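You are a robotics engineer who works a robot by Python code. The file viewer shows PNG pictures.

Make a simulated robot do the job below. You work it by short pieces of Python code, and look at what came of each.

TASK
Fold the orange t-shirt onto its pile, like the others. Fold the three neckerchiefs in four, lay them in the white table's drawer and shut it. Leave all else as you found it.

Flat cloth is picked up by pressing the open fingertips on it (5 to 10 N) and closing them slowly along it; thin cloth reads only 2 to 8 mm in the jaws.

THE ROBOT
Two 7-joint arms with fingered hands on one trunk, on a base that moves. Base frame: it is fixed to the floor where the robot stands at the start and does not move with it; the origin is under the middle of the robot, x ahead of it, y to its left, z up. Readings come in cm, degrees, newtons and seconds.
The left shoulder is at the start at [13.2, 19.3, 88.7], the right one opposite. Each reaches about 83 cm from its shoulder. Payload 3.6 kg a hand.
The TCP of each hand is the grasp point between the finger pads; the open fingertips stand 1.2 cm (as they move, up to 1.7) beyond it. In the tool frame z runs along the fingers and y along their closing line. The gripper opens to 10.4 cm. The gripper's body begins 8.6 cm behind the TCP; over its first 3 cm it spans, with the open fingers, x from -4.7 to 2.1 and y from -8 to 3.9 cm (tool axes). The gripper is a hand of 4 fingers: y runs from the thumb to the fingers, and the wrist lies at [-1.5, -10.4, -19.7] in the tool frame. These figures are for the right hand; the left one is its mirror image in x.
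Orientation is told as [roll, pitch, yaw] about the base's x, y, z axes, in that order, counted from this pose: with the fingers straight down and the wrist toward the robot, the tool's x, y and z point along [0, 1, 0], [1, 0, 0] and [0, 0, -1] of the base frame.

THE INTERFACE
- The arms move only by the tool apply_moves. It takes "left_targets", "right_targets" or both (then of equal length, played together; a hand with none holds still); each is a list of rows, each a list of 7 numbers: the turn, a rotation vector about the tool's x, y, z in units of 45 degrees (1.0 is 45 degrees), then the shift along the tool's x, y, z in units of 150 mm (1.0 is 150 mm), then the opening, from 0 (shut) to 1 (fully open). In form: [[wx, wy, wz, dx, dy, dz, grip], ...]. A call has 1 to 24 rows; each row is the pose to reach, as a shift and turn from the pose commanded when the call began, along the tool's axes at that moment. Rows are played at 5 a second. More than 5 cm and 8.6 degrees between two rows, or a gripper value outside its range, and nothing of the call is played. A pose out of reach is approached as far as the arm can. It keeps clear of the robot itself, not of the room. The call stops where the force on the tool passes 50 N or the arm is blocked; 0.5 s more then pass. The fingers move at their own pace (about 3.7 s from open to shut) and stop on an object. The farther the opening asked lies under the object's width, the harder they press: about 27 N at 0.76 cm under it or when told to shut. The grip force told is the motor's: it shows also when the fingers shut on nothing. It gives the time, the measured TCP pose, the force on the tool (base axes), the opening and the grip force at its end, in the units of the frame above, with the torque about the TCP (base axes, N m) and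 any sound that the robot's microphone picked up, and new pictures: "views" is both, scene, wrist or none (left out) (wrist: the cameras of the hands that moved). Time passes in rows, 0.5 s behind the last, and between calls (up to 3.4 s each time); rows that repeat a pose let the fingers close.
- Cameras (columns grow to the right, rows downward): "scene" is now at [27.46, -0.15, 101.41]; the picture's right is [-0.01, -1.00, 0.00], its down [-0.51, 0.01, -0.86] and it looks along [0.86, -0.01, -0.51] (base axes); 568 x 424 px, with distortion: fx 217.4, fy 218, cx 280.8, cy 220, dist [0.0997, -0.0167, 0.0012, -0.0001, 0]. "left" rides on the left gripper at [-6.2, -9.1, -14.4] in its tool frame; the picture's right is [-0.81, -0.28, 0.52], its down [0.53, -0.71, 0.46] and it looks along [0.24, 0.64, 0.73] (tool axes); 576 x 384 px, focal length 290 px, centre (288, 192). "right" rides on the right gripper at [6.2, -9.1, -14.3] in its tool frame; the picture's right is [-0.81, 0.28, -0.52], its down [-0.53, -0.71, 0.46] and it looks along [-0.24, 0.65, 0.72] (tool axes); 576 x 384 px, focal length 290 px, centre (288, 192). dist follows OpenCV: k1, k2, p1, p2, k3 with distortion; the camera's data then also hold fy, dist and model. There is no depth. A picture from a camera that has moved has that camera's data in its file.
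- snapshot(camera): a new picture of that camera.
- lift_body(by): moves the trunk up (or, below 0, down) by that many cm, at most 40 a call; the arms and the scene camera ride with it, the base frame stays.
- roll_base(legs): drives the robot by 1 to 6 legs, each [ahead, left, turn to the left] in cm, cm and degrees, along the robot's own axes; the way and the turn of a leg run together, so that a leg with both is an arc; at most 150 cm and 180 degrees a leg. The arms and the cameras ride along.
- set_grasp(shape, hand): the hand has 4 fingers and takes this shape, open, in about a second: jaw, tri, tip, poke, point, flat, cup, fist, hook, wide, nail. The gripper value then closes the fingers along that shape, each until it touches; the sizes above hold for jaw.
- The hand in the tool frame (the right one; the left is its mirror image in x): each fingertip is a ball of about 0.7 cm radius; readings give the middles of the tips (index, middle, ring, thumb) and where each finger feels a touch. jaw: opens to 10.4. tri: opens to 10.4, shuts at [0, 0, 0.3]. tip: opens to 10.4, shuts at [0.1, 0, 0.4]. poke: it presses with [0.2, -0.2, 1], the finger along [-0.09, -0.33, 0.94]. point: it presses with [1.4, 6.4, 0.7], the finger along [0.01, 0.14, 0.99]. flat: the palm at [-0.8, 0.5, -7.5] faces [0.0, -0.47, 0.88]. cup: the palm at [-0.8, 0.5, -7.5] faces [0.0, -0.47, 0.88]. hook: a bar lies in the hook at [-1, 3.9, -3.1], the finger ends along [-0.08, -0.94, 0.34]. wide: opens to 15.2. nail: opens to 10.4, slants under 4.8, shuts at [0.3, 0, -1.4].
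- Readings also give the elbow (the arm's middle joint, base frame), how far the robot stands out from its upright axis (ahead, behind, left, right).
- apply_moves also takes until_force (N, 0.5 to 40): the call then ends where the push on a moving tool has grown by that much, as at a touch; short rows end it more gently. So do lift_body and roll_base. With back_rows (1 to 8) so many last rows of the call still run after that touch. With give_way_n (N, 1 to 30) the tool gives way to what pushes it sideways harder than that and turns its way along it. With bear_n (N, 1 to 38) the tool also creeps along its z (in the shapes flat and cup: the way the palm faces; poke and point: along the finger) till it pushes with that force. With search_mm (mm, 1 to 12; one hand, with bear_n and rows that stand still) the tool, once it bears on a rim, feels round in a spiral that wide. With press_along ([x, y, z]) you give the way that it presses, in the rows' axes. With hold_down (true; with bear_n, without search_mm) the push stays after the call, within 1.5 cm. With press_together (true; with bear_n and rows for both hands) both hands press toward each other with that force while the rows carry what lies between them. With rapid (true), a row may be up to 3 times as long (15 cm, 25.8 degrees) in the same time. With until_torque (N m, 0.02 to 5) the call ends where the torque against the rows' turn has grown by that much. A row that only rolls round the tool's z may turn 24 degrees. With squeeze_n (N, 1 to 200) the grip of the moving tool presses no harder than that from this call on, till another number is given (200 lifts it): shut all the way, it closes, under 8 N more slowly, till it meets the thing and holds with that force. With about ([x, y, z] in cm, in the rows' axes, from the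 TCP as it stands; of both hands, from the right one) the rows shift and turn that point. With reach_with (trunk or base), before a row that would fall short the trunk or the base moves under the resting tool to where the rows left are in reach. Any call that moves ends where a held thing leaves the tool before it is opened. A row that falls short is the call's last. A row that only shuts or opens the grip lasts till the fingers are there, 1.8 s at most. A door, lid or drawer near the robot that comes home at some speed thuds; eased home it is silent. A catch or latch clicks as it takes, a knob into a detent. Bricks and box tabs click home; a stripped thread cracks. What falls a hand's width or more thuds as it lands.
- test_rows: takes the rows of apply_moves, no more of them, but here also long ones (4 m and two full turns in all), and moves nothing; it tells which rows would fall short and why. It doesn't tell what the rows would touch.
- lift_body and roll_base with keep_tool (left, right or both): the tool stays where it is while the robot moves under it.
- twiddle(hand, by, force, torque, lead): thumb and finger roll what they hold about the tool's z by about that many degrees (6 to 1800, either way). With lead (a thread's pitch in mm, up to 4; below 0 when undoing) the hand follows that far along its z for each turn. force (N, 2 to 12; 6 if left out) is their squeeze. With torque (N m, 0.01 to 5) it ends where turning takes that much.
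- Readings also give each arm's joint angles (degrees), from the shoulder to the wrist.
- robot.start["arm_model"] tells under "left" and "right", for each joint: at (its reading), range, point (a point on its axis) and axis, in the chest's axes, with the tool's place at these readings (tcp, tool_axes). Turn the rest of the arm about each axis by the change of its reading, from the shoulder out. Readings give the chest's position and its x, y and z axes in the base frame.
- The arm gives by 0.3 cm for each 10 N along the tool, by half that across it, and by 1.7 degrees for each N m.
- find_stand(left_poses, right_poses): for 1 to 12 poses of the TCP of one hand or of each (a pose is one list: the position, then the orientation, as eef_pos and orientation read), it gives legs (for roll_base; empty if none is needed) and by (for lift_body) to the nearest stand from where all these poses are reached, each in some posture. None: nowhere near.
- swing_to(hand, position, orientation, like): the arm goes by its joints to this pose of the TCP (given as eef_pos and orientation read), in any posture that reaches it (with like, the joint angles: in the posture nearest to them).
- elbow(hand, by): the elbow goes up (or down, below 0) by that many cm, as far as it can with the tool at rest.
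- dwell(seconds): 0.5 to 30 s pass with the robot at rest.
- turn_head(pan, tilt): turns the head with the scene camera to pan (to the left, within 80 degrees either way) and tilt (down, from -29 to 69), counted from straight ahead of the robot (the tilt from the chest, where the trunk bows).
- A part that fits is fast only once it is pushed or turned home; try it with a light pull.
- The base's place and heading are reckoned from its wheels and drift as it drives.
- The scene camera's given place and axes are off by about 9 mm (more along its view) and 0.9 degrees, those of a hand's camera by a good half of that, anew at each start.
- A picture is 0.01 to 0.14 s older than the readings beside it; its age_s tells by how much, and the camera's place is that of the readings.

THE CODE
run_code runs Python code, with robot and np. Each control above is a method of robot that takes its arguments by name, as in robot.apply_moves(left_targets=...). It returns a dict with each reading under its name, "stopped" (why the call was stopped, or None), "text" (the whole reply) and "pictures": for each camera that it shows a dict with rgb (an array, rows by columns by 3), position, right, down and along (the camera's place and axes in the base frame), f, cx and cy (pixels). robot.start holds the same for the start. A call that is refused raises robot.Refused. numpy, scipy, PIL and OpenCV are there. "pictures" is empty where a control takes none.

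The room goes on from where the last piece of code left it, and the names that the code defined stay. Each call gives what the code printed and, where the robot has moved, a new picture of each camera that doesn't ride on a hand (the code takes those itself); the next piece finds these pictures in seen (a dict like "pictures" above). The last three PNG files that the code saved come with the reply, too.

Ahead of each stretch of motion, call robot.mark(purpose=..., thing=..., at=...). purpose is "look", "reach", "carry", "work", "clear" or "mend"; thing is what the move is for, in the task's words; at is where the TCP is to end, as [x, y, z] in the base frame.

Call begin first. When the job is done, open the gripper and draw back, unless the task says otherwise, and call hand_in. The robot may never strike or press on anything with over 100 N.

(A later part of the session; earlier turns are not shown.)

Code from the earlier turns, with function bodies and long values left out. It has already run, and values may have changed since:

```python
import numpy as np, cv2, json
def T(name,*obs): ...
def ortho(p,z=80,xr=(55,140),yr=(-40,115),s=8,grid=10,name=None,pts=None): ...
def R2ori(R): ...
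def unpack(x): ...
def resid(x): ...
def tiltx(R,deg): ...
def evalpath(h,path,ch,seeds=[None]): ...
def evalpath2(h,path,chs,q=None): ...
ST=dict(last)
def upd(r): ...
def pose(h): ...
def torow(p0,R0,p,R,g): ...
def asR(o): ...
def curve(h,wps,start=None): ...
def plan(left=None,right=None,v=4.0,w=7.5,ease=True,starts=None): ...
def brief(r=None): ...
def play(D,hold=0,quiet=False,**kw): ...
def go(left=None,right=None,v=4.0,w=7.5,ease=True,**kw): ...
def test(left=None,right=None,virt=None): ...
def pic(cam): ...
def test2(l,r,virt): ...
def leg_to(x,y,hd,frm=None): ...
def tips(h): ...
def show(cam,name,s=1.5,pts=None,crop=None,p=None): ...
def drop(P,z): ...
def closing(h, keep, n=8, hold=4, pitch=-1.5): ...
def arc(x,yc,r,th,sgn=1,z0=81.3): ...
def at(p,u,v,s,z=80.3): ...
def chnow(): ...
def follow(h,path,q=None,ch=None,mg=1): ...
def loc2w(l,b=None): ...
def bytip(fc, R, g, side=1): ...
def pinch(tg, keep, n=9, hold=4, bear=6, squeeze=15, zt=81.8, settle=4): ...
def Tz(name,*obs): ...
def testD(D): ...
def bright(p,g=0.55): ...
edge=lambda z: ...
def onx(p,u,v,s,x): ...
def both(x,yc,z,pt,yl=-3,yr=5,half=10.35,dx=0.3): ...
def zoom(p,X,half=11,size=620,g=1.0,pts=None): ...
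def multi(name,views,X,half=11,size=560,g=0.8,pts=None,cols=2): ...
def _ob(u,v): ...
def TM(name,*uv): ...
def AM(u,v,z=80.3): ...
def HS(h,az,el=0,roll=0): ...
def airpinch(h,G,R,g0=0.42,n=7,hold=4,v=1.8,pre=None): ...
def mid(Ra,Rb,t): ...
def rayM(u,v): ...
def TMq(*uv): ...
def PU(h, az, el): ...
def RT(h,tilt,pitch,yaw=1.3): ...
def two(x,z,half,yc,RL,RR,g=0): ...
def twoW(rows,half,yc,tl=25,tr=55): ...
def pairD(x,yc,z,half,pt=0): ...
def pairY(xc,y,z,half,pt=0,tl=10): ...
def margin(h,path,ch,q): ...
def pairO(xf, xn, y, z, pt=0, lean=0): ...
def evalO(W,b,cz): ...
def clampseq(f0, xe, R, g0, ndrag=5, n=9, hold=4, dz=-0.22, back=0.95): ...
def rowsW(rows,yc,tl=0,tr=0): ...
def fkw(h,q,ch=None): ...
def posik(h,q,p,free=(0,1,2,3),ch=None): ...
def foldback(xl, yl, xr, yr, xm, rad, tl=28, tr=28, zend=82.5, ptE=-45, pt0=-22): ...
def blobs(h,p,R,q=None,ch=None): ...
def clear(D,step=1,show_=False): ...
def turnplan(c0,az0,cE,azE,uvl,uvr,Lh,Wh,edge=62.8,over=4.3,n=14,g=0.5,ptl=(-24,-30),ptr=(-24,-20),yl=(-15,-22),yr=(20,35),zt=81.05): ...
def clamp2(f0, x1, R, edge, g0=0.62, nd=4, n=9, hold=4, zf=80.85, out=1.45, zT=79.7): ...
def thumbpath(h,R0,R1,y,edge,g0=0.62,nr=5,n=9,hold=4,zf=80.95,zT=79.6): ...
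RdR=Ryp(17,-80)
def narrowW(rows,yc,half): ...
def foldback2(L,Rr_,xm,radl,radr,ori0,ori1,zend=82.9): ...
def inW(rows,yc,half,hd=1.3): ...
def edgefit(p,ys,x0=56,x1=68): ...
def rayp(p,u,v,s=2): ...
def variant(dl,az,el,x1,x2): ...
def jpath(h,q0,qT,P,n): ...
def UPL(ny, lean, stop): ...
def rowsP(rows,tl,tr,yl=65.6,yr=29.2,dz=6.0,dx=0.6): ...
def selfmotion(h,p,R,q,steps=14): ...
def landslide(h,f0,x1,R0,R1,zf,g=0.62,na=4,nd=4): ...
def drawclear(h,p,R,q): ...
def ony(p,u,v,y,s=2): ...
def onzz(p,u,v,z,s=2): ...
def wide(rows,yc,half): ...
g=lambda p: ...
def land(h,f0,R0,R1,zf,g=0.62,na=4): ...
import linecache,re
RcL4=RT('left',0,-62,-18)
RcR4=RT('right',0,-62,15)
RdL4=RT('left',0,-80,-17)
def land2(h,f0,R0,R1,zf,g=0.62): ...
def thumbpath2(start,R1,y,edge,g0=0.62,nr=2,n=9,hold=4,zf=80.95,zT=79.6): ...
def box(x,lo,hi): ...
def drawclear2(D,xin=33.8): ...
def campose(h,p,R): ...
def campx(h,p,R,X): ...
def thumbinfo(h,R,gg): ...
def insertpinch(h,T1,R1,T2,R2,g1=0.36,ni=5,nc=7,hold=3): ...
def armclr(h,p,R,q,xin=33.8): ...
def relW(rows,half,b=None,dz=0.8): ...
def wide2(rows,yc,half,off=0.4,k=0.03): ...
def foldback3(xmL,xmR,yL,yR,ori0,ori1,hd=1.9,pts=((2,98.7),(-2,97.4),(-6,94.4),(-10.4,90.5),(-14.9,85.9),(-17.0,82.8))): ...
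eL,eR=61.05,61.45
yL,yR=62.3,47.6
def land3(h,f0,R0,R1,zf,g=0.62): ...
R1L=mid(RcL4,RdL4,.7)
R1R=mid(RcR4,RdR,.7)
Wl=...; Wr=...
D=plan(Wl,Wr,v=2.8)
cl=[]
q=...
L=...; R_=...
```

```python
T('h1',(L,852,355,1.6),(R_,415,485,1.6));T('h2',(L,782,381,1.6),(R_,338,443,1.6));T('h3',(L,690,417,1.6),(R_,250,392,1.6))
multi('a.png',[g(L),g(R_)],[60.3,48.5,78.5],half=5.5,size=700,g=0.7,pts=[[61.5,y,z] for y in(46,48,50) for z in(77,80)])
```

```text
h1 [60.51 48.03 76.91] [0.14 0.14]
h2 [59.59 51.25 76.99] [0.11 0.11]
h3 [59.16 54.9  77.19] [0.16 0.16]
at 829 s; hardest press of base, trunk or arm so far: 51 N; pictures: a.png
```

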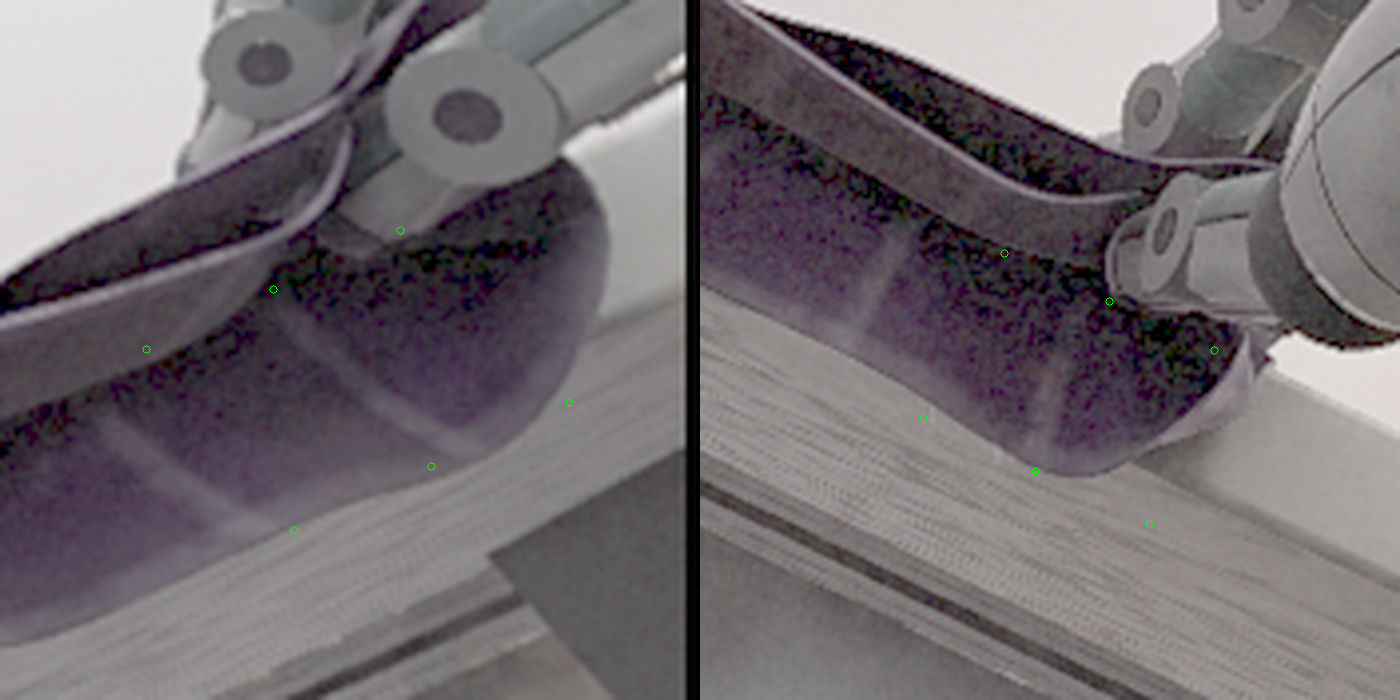

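```python
p,R0=pose('right');F=p+R0@np.array([0,.72,.4]);seq=[];gq=0.66
for i in range(12):
    t=(i+1)/12;gg=gq*t;Rm=mid(R0,RdR,t)
    seq.append((bytip(F+np.array([-0.4*np.sin(np.pi*t),0.5*t,0.3*t]),Rm,gg),Rm,gg))
T0=seq[-1][0]+RdR@np.array([0,-(gq*5.2+.72),.3]);T1=np.array([61.3,48.5,74.0])
for t in(.3,.65,1): seq.append((bytip(T0+(T1-T0)*t,RdR,gq,-1),RdR,gq))
D={'right':seq};print(T0.round(1),(seq[-1][0]+RdR@np.array([0,(gq*5.2+.72),.4])).round(1))
q=np.array(ST['right_joint angles']);cl=[]
for x in D['right']:
    c,q,P=drawclear('right',x[0],x[1],q);cl.append(c)
print(min(cl),[float(x[0]) for x in clear({'left':[(*pose('left'),0)]*len(seq),'right':seq},3)])
if min(cl)>2.3 and testD(D):
    r=play(D)
    L=pic('left');R_=pic('right');print(tips('right').round(1))
    show('left','b.png',1.6,p=g(L));show('right','c.png',1.6,p=g(R_))
```

```text
[57.7 47.8 73.8] [62.8 49.  82.2]
5.0 [6.4, 6.3, 6.2, 6.2, 6.0]
['every row is in reach']
t 832.5 stop: None base [15.89, 47.52, 2.0] chest [20.97, 47.82, 117.86]
  l [58.45, 62.3, 80.98] [0.5, -78.8, -16.0] F [-1.3, -1.7, 2.5] w 0.0 14.9 q [5.3, 12.7, -9.9, 93.4, 0.4, 47.4, 8.0]
  r [61.73, 48.67, 78.16] [1.2, -80.1, 15.8] F [1.2, -1.2, -0.9] w 6.86 0.1 q [30.8, 17.5, -56.5, 76.4, -130.5, -64.0, 143.6]
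   > right joints allow a turn about the tool's z of: [70.0, -140.0]
   > hardest press of base, trunk or arm so far: 51 N
   > stops so far: 1
[[62.7 49.6 82.2]
 [63.1 47.9 82.1]
 [63.2 46.2 82.2]
 [61.3 48.5 74. ]]
at 833 s; hardest press of base, trunk or arm so far: 51 N; pictures: scene, b.png, c.png
```

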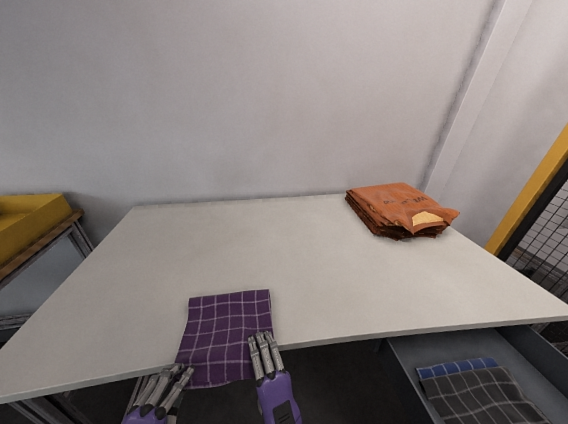

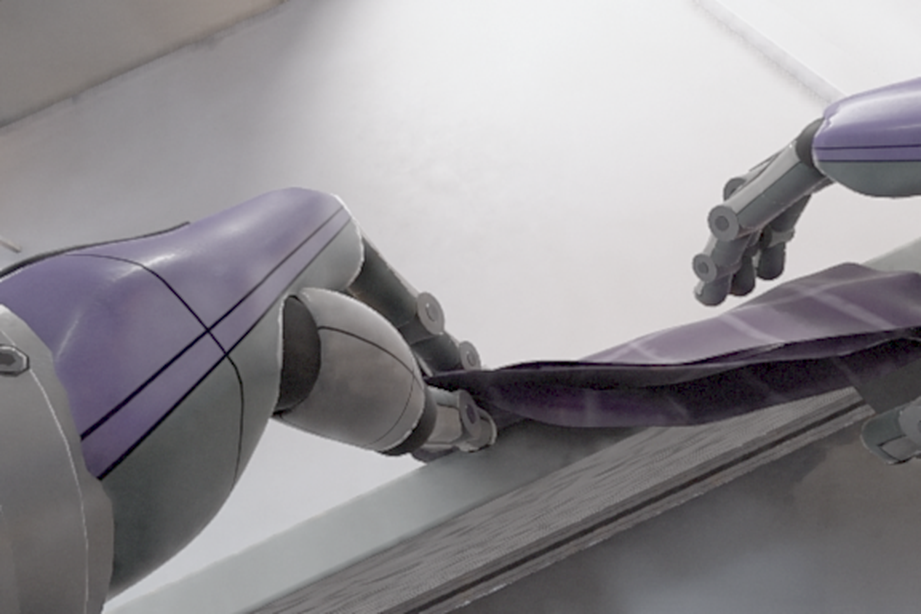

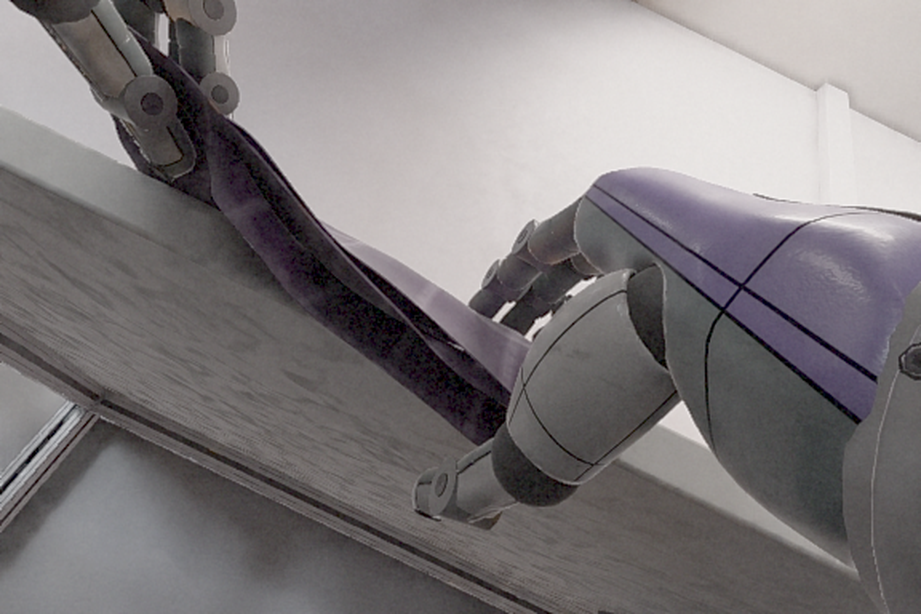

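```python
seq=[];n=12
zs=[74.7,75.4,75.95,76.35,76.75,77.2,77.7,78.2,78.7,79.2,79.6,79.95]
xs=[61.35,61.4,61.35,61.1,60.85,60.7,60.5,60.15,59.7,59.25,58.9,58.7]
for i in range(n+4):
    k=min(i,n-1);t=(k+1)/n;gg=gq*(1-t)
    seq.append((bytip([xs[k],48.5-0.75*max(0,2*t-1),zs[k]],RdR,gg,-1),RdR,gg))
print(np.array([(p+R@[0,(gg*5.2+.72),.4])[[0,2]] for p,R,gg in seq[:n]]).round(1).tolist())
D={'right':seq}
if testD(D):
    r=play(D,squeeze_n=15)
    S=pic('scene');L=pic('left');R_=pic('right');print(tips('right').round(1))
    ortho(g(S),80.6,(52,88),(37,73),20,5,'a.png')
    show('left','b.png',1.6,p=g(L));show('right','c.png',1.6,p=g(R_))
```

```text
[[62.7, 82.3], [62.7, 82.4], [62.5, 82.4], [62.2, 82.3], [61.8, 82.1], [61.6, 82.0], [61.3, 81.9], [60.9, 81.9], [60.3, 81.8], [59.8, 81.7], [59.3, 81.6], [59.0, 81.4]]
['every row is in reach']
t 835.8 stop: None base [15.89, 47.52, 2.0] chest [20.97, 47.82, 117.86]
  l [58.45, 62.3, 80.98] [0.5, -78.8, -16.0] F [-1.3, -1.8, 2.5] w 0.0 15.5 q [5.3, 12.7, -9.9, 93.4, 0.4, 47.4, 8.0]
  r [58.54, 47.64, 80.73] [-1.5, -79.9, 18.5] F [1.5, -0.8, -0.9] w 0.29 14.1 q [24.6, 22.2, -54.9, 88.7, -130.3, -61.0, 138.3]
   > left_mean force: [-1.4, -1.75, 2.44]
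   > right_mean force: [1.56, -0.74, -0.81]
   > right joints allow a turn about the tool's z of: [80.0, -140.0]
   > hardest press of base, trunk or arm so far: 51 N
   > stops so far: 1
[[58.9 48.3 81.5]
 [59.4 46.7 81.4]
 [59.5 45.1 81. ]
 [58.7 47.7 80. ]]
at 836 s; hardest press of base, trunk or arm so far: 51 N; pictures: scene, a.png, b.png, c.png
```

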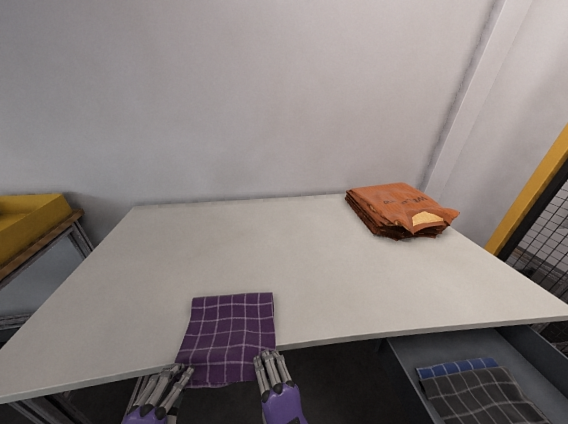

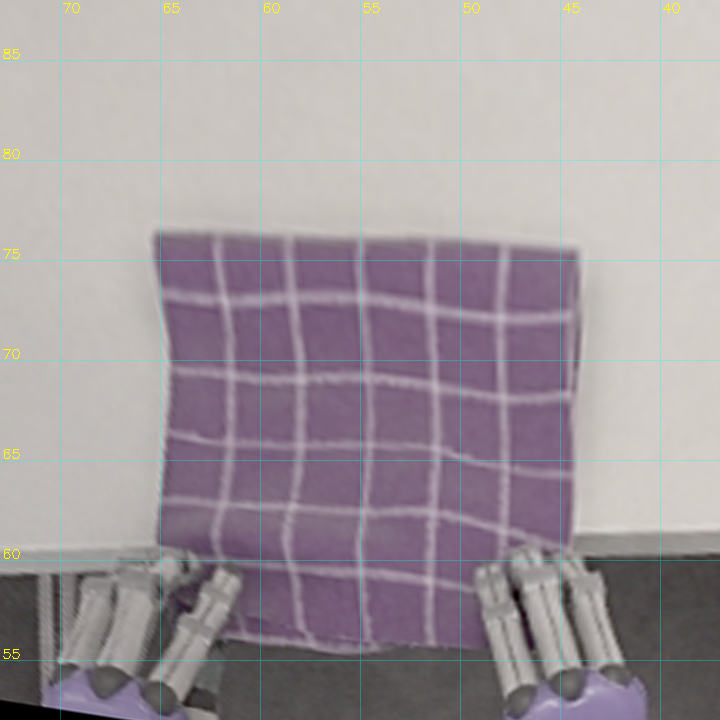

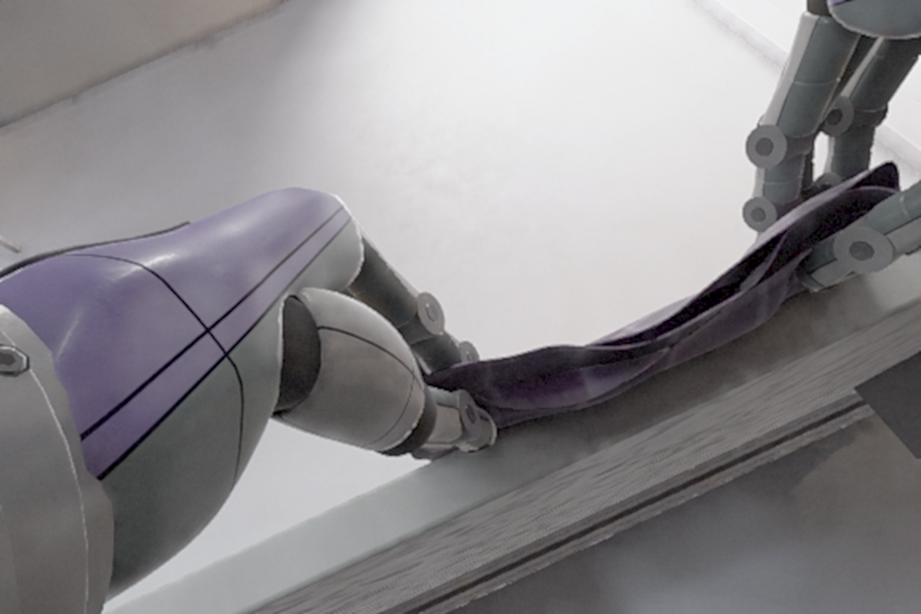

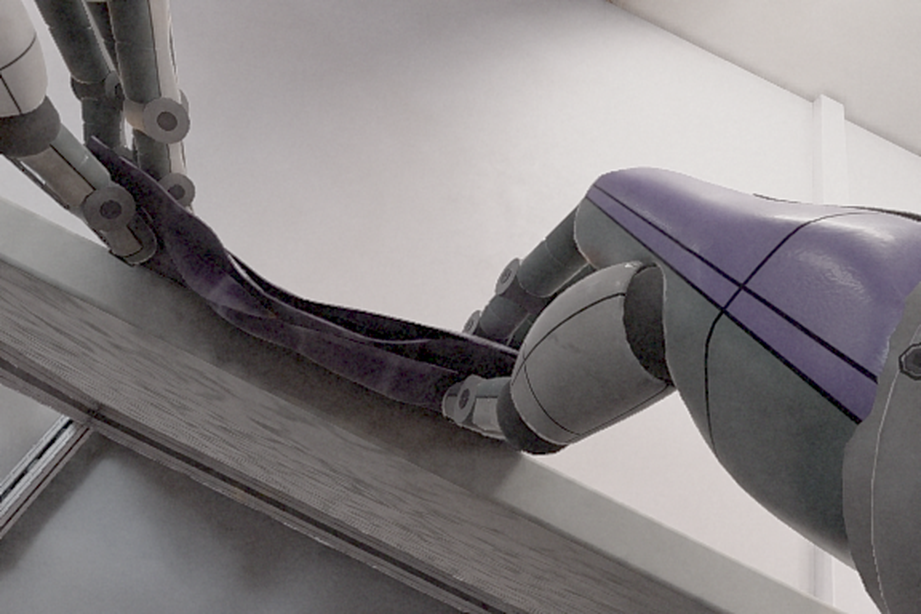

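```python
Wl,Wr=inW([(58.7,82.8,-78,1,17),(62.3,91,-66,5,16),(63,99,-53,8,14)],54.6,7.3)
for w,d in zip(Wr,([-0.15,0,-0.2],[0,0,-0.5],[0,0,-0.8])): w[0][:]+=d
D=plan(Wl,Wr,v=2.4)
if testD(D):
    robot.mark(purpose='carry',thing='purple neckerchief',at=np.round(Wr[-1][0],1).tolist())
    r=play(D)
    S=pic('scene');L=pic('left');R_=pic('right')
    show('scene','a.png',4,p=g(S),crop=(110,220,350,424))
    show('left','b.png',1.6,p=g(L));show('right','c.png',1.6,p=g(R_))
```

```text
['every row is in reach']
t 838.1 stop: None base [15.88, 47.52, 2.0] chest [20.97, 47.81, 117.84]
  l [62.76, 62.31, 99.09] [-7.9, -53.3, -12.8] F [-1.0, -1.9, 1.5] w 0.0 15.6 q [16.6, 31.1, -5.9, 141.3, 12.6, -31.2, 23.1]
  r [63.16, 47.66, 98.16] [8.0, -53.2, 15.3] F [1.4, -0.7, -1.0] w 0.31 15.4 q [36.6, 30.0, -43.0, 138.4, -29.7, -49.0, 55.1]
   > left joints allow a turn about the tool's z of: [50.0, -10.0]
   > right joints allow a turn about the tool's z of: [60.0, -120.0]
   > hardest press of base, trunk or arm so far: 51 N
   > stops so far: 1
at 838 s; hardest press of base, trunk or arm so far: 51 N; pictures: scene, a.png, b.png, c.png
```

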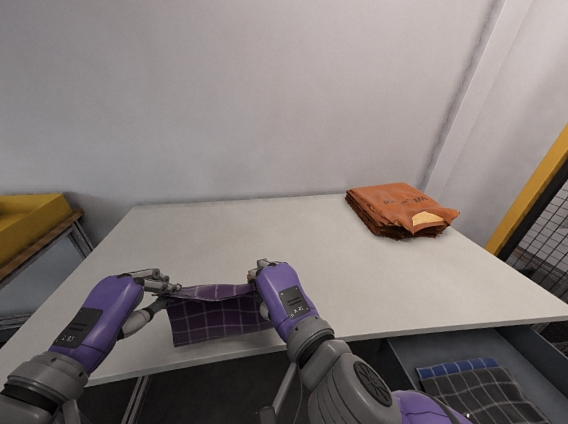

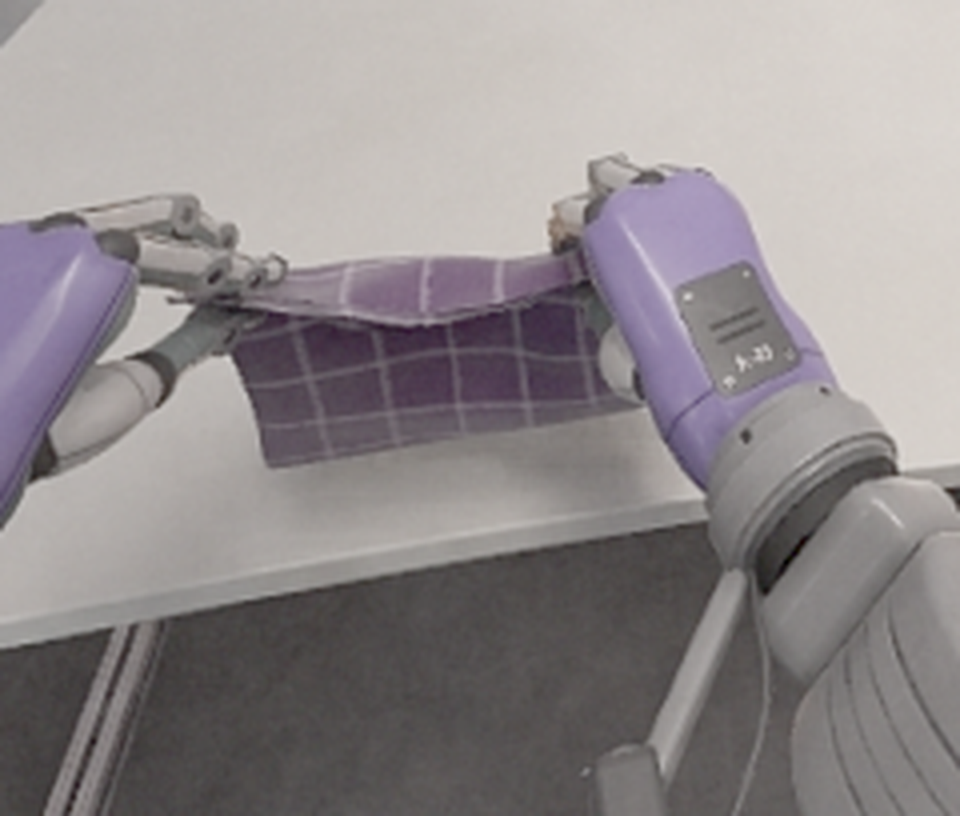

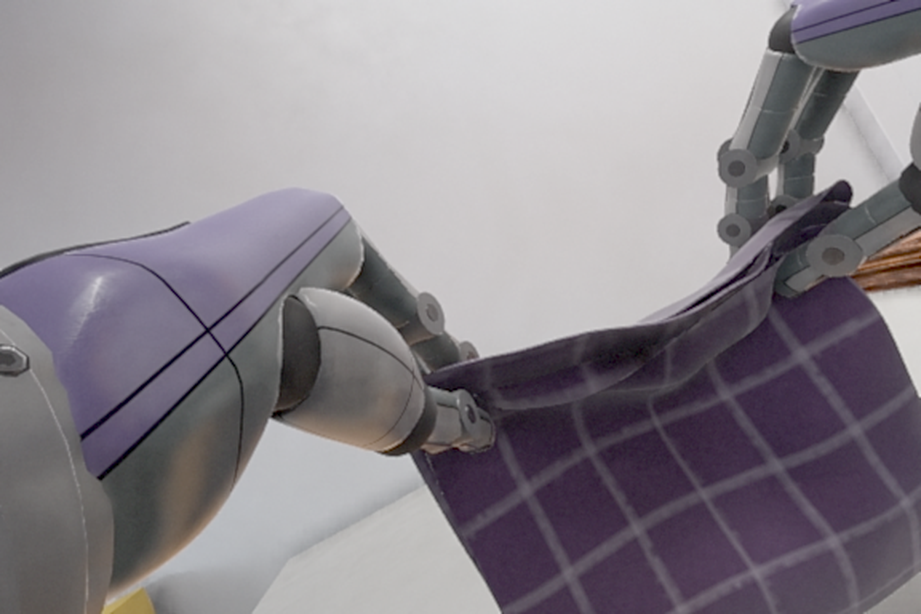

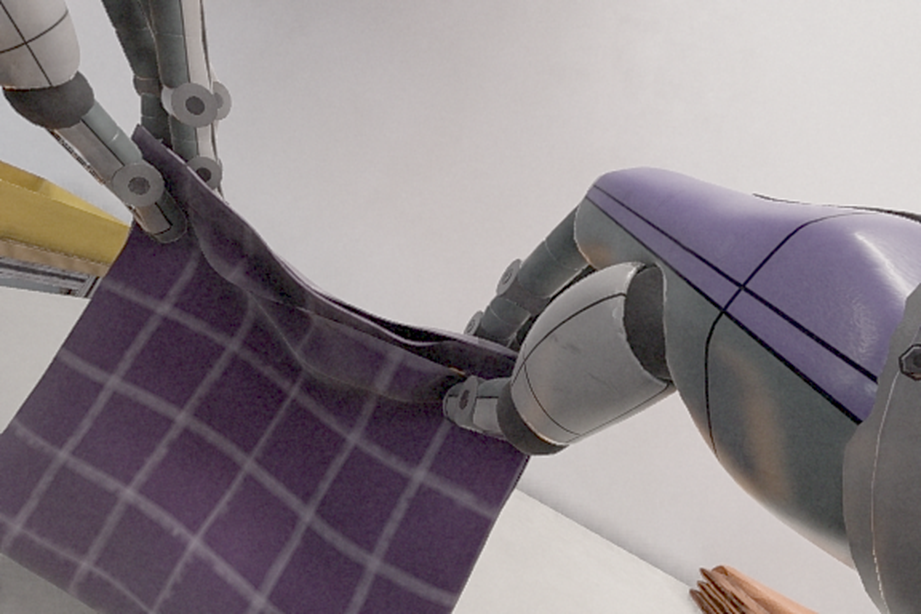

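```python
robot.mark(purpose='carry',thing='purple neckerchief',at=[45,1.5,99])
l1=leg_to(1,31,-2);l2=leg_to(-2,-0.5,-4,frm=[1,31,-2]);print(l1,l2)
r=upd(robot.roll_base(legs=[l1,l2]));brief(r)
S=pic('scene'); L=pic('left'); R_=pic('right')
ortho(g(S),77,(25,70),(-32,25),16,5,'a.png');ortho(g(S),68,(25,70),(-32,25),16,5,'b.png')
print(edgefit(S,[50,45,40,35,32]),edgefit(S,[-24,-26,-28]))
```

```text
[-14.883022234423514, -16.523355330153016, -4.0] [-1.3473743871873693, -31.615443291511124, -2.0]
t 843.9 stop: None base [-2.61, -0.21, -3.8] chest [2.97, -0.75, 117.84]
  l [46.03, 9.55, 99.02] [-8.0, -53.3, -18.5] F [-1.3, -1.5, 1.5] w 0.0 15.2 q [16.5, 31.2, -5.9, 141.1, 12.7, -30.8, 23.1]
  r [44.96, -5.09, 98.14] [8.1, -53.2, 9.5] F [1.1, -0.6, -0.9] w 0.31 15.4 q [36.5, 30.0, -43.0, 138.3, -29.9, -48.8, 55.2]
   > hardest press of base, trunk or arm so far: 51 N
   > stops so far: 1
[(50, np.float64(61.25)), (45, np.float64(61.15)), (40, np.float64(61.35)), (35, np.float64(63.4)), (32, np.float64(62.0))] [(-24, np.float64(63.7)), (-26, np.float64(63.75)), (-28, np.float64(63.85))]
at 844 s; hardest press of base, trunk or arm so far: 51 N; pictures: scene, a.png, b.png
```

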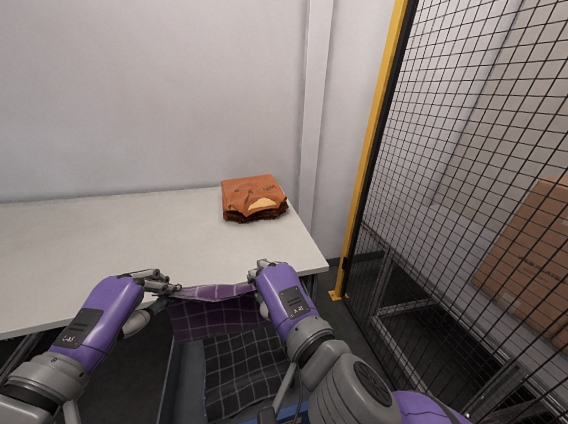

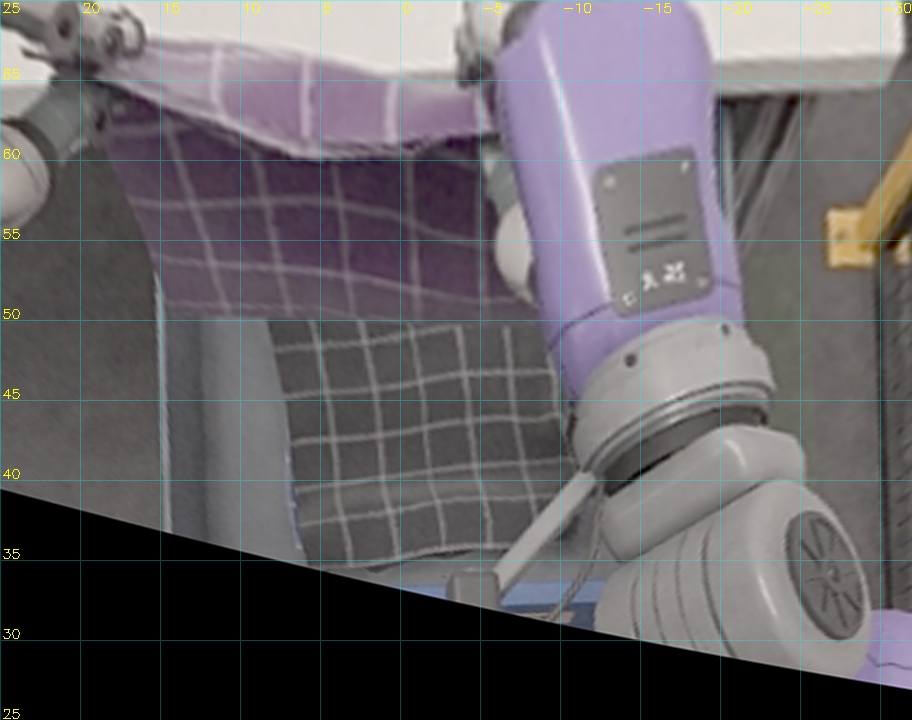

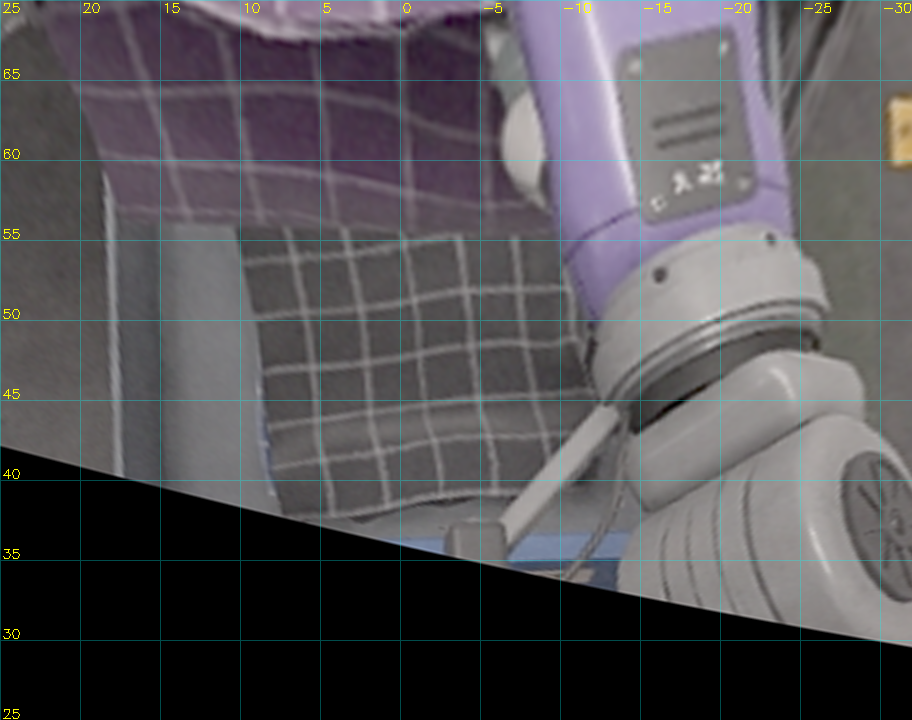

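```python
rows=[(54,93.5,-42,10,12),(59.6,87,-33,12,10),(58.8,84.6,-30,13,9),(55.4,80.3,-24,14,7),(49.7,74.8,-14,14,4),(43.9,70.0,-7,14,2)]
Wl,Wr=inW(rows,-2.1,7.3,hd=2.2)
for w,a in zip(Wr,(90,90,80,60,35,10)): w[0][:]+=0.7*np.array([np.cos(np.radians(a)),0,-np.sin(np.radians(a))])
D=plan(Wl,Wr,v=2.3);print([float(x[0]) for x in clear(D,2)])
drawclear2(D,xin=33.7);ok=testD(D)
```

```text
[9.5, 9.3, 9.0, 8.8, 8.6, 8.3, 7.7, 6.7, 5.7, 5.1, 4.7]
left [[18.2, 21.1, 37.8, 23.5], [15.6, 18.6, 35.2, 20.4], [12.6, 15.7, 32.8, 16.7], [10.6, 13.6, 31.4, 12.7], [9.1, 12.1, 30.2, 8.7], [7.9, 10.6, 28.7, 4.4], [7.4, 8.5, 27.4, 2.5], [6.3, 6.3, 26.5, 4.3], [5.8, 5.0, 25.9, 7.1], [4.7, 3.7, 24.7, 10.1], [2.4, 2.9, 23.9, 12.6], [2.4, 2.9, 23.9, 12.6]] [ 19.   9. -18. 110.  -1. -53.  30.]
right [[15.8, 28.0, 18.8, 23.4], [15.1, 28.5, 18.2, 19.8], [14.6, 28.3, 17.6, 15.8], [13.6, 27.1, 16.5, 11.8], [12.5, 25.5, 15.4, 7.9], [11.0, 23.5, 13.5, 3.5], [9.3, 22.2, 11.8, 1.4], [8.0, 21.5, 10.5, 3.2], [6.9, 21.3, 8.8, 5.9], [5.0, 21.5, 7.2, 8.8], [3.4, 20.9, 6.4, 11.2], [3.4, 20.9, 6.4, 11.2]] [ 46.  35. -54. 104.   7. -47.  60.]
['every row is in reach']
at 844 s; hardest press of base, trunk or arm so far: 51 N; pictures: scene
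```

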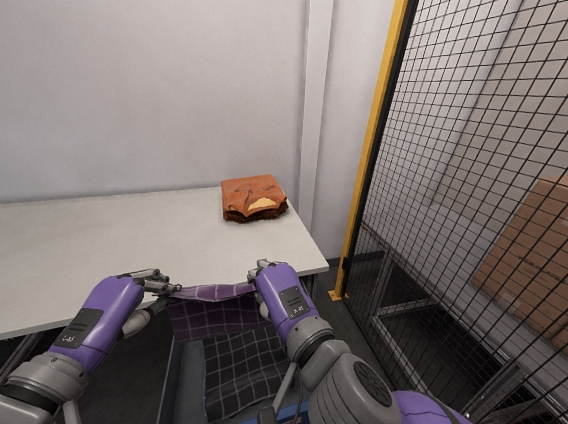

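```python
D1=plan(Wl[:2],Wr[:2],v=2.6)
st={h:D1[h][-1][:2] for h in D1}
D2=plan(Wl[2:],Wr[2:],v=2.2,starts=st)
D={h:D1[h]+D2[h] for h in D1};print(len(D['left']))
if testD(D):
    robot.mark(purpose='carry',thing='purple neckerchief',at=[44.2,-2.1,70])
    r=play(D)
    S=pic('scene'); L=pic('left'); R_=pic('right')
    ortho(g(S),69,(30,70),(-28,22),16,5,'a.png'); show('left','b.png',1.6,p=g(L)); show('right','c.png',1.6,p=g(R_))
```

```text
21
['every row is in reach']
t 848.6 stop: None base [-2.61, -0.23, -3.8] chest [2.96, -0.75, 117.84]
  l [43.62, 5.11, 70.03] [-14.0, -7.0, 0.3] F [-0.2, -0.8, 0.6] w 0.0 14.2 q [20.4, 11.9, -20.1, 109.9, -1.7, -53.5, 33.6]
  r [44.89, -9.38, 69.93] [14.1, -6.9, 4.3] F [1.0, -0.7, -0.6] w 0.29 15.3 q [45.5, 34.7, -53.6, 103.5, 7.5, -46.8, 58.6]
   > left joints allow a turn about the tool's z of: [60.0, -20.0]
   > right joints allow a turn about the tool's z of: [160.0, -40.0]
   > hardest press of base, trunk or arm so far: 51 N
   > stops so far: 1
at 849 s; hardest press of base, trunk or arm so far: 51 N; pictures: scene, a.png, b.png, c.png
```

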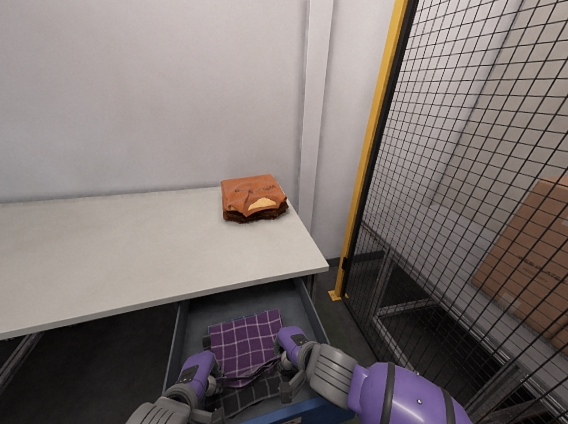

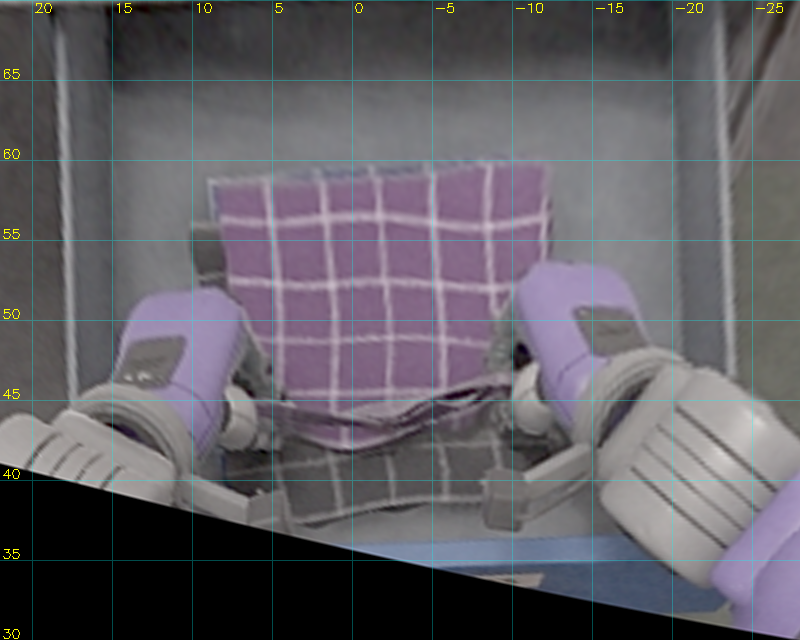

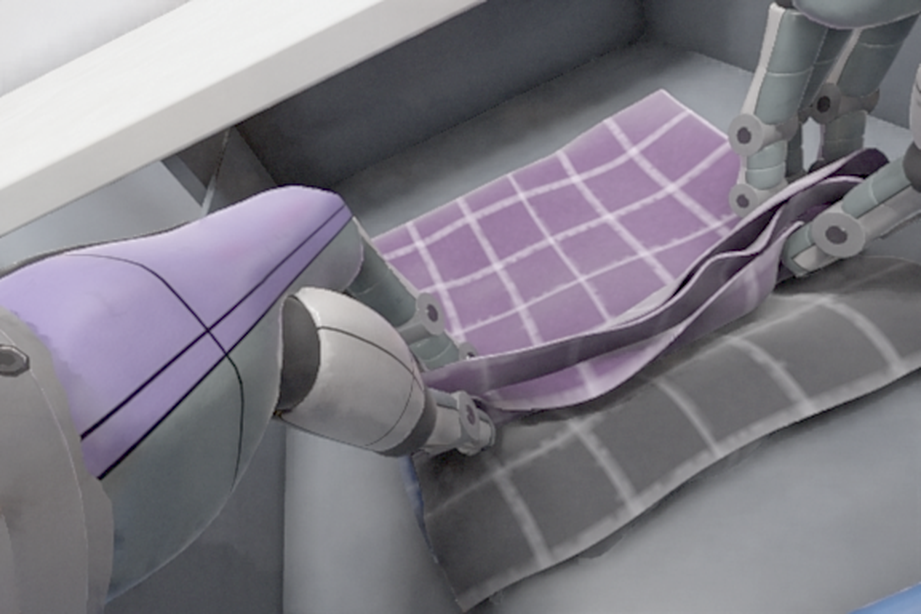

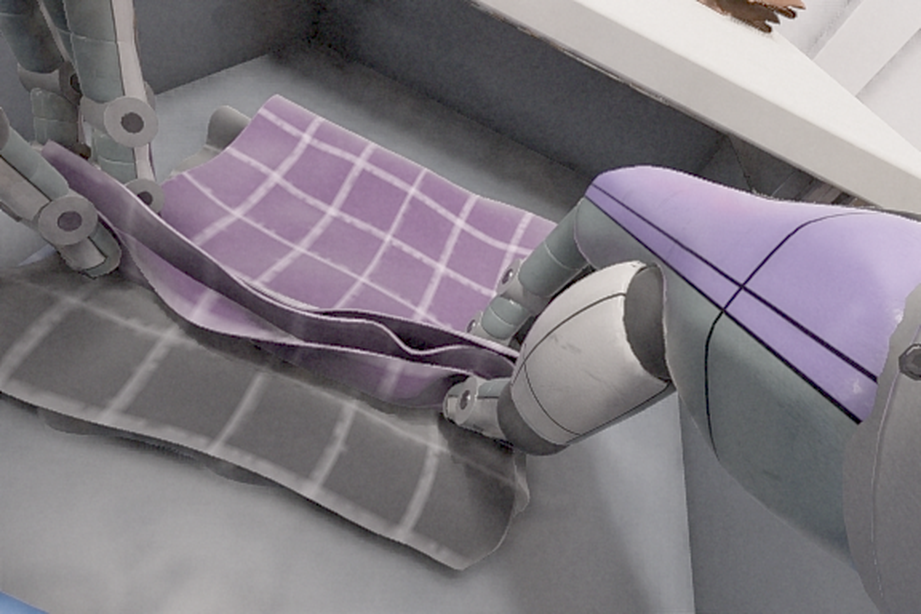

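```python
robot.mark(purpose='clear',thing='purple neckerchief',at=[43,-2.1,74.8])
D={}
for h,dx in(('left',-1.4),('right',-1.9)):
    p,R0=pose(h);seq=[]
    for i in range(9):
        t=min(1,(i+1)/8);seq.append((p+np.array([dx,0,0.4])*t,R0,0.45*t))
    for k in (1,2,3): seq.append((p+np.array([dx+0.1*k,0,0.4+1.5*k]),R0,0.45))
    D[h]=seq
r=play(D)
S=pic('scene'); L=pic('left'); R_=pic('right');S40,L40,R40=S,L,R_
ortho(g(S),69,(30,70),(-28,22),16,5,'a.png'); show('left','b.png',1.6,p=g(L)); show('right','c.png',1.6,p=g(R_))
```

```text
t 852.3 stop: None base [-2.61, -0.23, -3.8] chest [2.96, -0.74, 117.87]
  l [42.51, 5.15, 74.93] [-14.0, -6.9, 0.3] F [-0.4, -0.6, 0.4] w 4.56 0.0 q [19.7, 12.2, -19.5, 120.2, -1.0, -63.2, 32.9]
  r [43.36, -9.32, 74.7] [14.1, -6.9, 4.3] F [0.8, -0.5, -0.2] w 4.48 0.0 q [46.0, 38.2, -52.4, 114.5, 9.8, -55.3, 59.4]
   > left joints allow a turn about the tool's z of: [300.0, -20.0]
   > right joints allow a turn about the tool's z of: [110.0, -50.0]
   > hardest press of base, trunk or arm so far: 51 N
   > stops so far: 1
at 852 s; hardest press of base, trunk or arm so far: 51 N; pictures: scene, a.png, b.png, c.png
```

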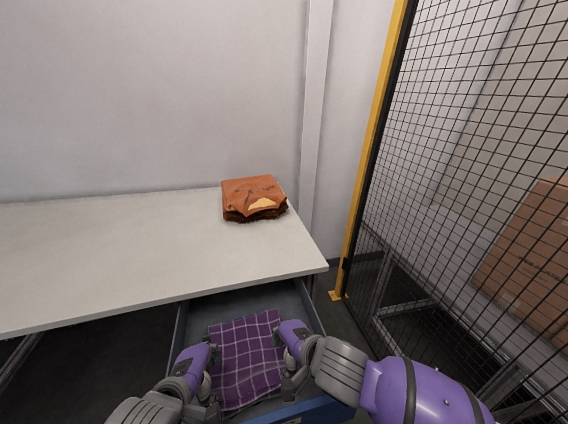

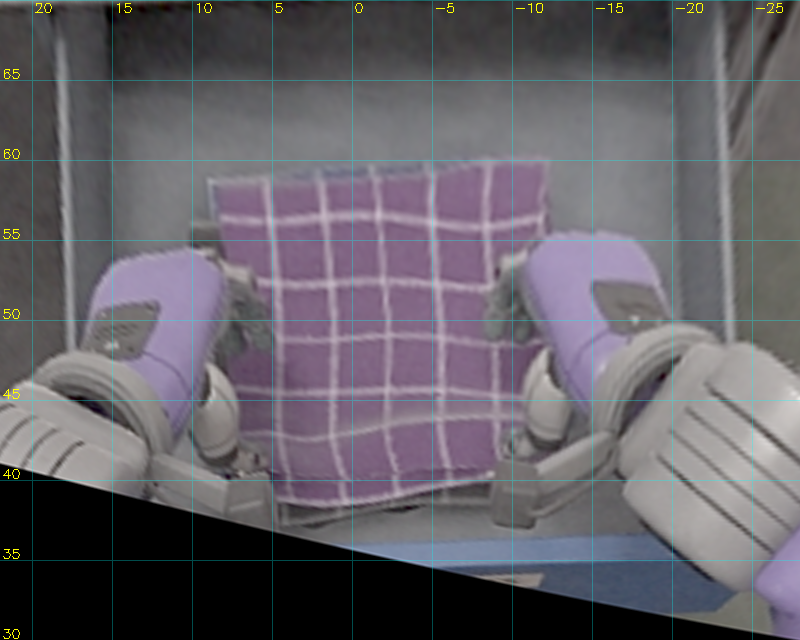

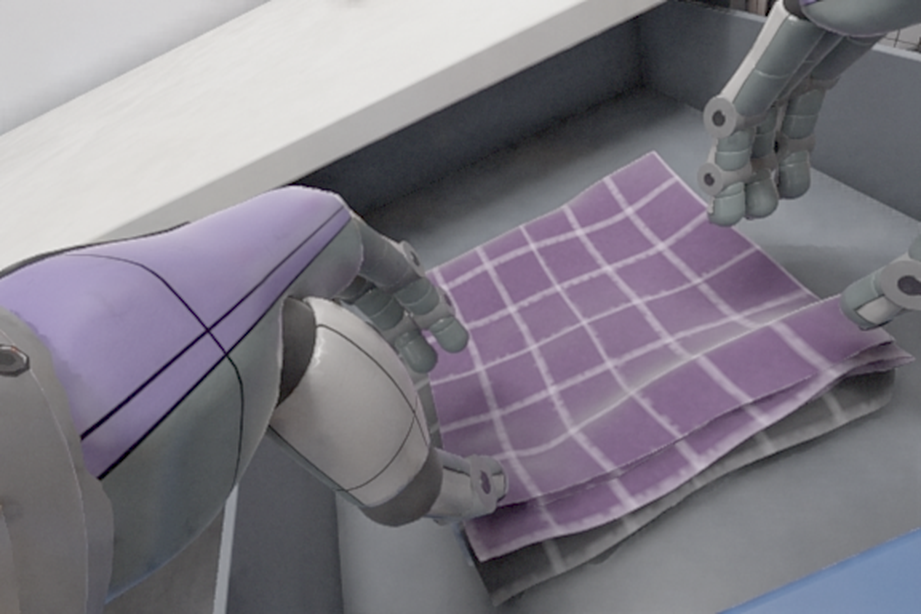

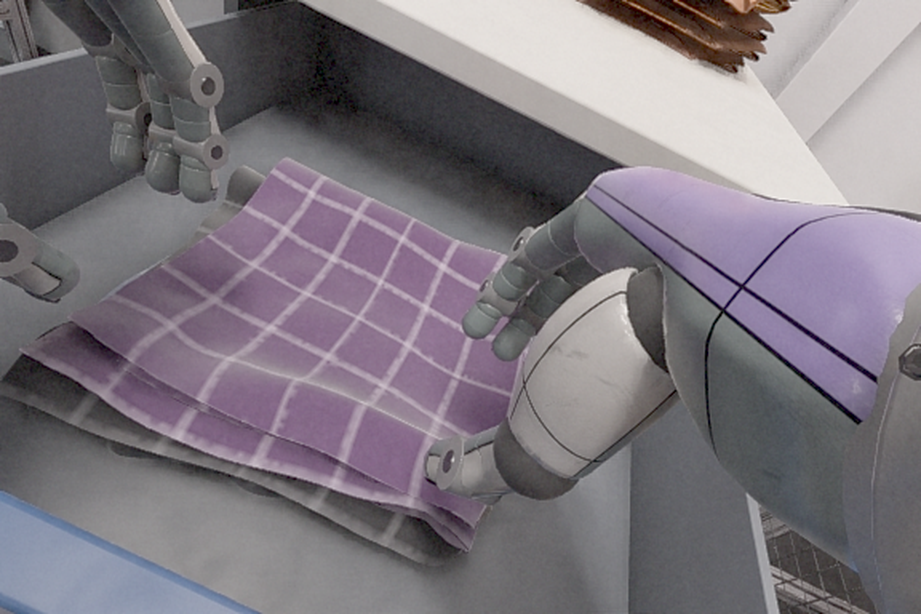

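```python
for n,a,b in(('a1',(505,455),(175,325)),('b1',(572,430),(228,362)),('c1',(638,392),(297,380)),('d1',(705,360),(363,398)),('corner',(483,560),(20,350)),('farR',(655,152),None),('b hem',(625,512),(178,437))):
    if b: T(n,(L,*a,1.6),(R_,*b,1.6))
ks=sorted([k for k in linecache.cache if re.fullmatch(r'code\d+',k)],key=lambda k:int(k[4:]))
hit=[k for k in ks if any(("thing='drawer" in l or 'give_way_n' in l or "table's drawer" in l) for l in linecache.cache[k][2])];print(hit)
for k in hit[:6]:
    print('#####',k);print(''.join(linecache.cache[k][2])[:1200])
```

```text
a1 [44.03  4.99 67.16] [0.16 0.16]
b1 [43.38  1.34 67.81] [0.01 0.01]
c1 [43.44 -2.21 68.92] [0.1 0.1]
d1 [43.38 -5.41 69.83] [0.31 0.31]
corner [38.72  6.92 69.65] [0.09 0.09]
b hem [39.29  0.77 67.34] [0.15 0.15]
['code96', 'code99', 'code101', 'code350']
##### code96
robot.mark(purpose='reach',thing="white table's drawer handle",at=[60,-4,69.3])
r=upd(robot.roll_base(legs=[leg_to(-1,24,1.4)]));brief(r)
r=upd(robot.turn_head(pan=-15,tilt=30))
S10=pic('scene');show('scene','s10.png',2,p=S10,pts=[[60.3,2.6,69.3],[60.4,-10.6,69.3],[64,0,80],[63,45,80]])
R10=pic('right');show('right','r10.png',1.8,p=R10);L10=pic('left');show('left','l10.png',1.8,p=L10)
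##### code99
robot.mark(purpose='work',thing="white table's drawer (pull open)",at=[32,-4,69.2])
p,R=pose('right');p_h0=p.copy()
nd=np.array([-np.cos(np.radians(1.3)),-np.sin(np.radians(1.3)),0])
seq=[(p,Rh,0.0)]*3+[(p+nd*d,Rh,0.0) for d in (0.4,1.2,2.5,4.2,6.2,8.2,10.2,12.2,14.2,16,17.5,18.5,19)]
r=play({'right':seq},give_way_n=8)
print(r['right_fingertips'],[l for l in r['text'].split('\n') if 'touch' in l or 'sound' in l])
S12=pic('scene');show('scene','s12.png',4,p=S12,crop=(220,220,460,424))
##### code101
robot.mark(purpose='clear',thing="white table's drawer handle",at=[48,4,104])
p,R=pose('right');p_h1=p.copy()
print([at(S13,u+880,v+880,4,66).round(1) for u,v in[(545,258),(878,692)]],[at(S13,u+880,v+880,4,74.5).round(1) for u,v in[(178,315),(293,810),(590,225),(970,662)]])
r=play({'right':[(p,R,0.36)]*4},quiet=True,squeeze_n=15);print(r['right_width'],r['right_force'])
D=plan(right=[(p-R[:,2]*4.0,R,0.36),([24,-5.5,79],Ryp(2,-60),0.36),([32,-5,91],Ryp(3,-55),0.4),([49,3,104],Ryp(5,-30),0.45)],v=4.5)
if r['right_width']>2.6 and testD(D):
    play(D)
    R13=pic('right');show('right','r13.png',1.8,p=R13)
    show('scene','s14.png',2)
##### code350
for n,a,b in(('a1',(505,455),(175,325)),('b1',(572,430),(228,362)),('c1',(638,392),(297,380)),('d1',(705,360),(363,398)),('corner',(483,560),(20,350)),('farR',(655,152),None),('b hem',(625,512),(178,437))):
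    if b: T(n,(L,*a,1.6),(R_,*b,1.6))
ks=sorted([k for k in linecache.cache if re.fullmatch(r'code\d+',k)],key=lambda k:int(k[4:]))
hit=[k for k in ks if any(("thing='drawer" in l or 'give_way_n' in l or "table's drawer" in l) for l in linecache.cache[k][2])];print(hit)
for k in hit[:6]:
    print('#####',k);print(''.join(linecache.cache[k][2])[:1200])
at 852 s; hardest press of base, trunk or arm so far: 51 N; pictures: none, as the robot has not moved
```

```python
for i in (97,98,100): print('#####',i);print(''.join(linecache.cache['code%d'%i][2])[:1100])
def poses(pt0,pt1,yw0=2,yw1=2,y=-3.5):
    return [[x,y+(x-28.6)*0.036,69.3,*R2ori(RT('right',0,pt0+(pt1-pt0)*t,yw0+(yw1-yw0)*t)).round(1).tolist()] for x,t in((25.5,0),(28.6,0),(44,.5),(60.3,1))]
for a in((-60,-60),(-45,-55),(-45,-55,20,5)):
    r_=robot.find_stand(right_poses=poses(*a));print(a,r_['text'][:300])
```

```text
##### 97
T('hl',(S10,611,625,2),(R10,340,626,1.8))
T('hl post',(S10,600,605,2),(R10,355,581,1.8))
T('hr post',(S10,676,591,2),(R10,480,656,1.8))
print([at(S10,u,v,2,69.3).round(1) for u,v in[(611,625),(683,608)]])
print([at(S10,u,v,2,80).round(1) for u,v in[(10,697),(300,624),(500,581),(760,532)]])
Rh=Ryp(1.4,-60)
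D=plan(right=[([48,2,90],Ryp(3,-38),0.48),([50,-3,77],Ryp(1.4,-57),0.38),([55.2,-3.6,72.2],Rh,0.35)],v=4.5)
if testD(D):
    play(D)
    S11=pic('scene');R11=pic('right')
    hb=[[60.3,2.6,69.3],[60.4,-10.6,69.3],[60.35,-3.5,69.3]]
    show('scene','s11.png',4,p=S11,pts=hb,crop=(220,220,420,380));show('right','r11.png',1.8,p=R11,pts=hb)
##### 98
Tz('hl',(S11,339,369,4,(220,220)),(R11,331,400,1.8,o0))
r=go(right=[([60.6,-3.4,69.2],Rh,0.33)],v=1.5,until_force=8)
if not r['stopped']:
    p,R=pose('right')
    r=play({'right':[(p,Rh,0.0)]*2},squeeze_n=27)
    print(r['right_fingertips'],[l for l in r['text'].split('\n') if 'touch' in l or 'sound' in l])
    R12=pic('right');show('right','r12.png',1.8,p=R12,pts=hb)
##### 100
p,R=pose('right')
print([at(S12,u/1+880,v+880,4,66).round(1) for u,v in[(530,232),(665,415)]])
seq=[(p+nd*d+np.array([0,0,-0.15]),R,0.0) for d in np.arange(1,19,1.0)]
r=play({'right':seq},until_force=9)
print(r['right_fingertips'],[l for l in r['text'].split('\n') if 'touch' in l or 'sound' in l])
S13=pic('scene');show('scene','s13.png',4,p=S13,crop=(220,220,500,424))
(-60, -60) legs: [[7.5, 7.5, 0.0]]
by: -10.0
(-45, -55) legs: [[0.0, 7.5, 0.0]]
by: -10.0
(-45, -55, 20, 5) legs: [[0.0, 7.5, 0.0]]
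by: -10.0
at 852 s; hardest press of base, trunk or arm so far: 51 N; pictures: scene
```

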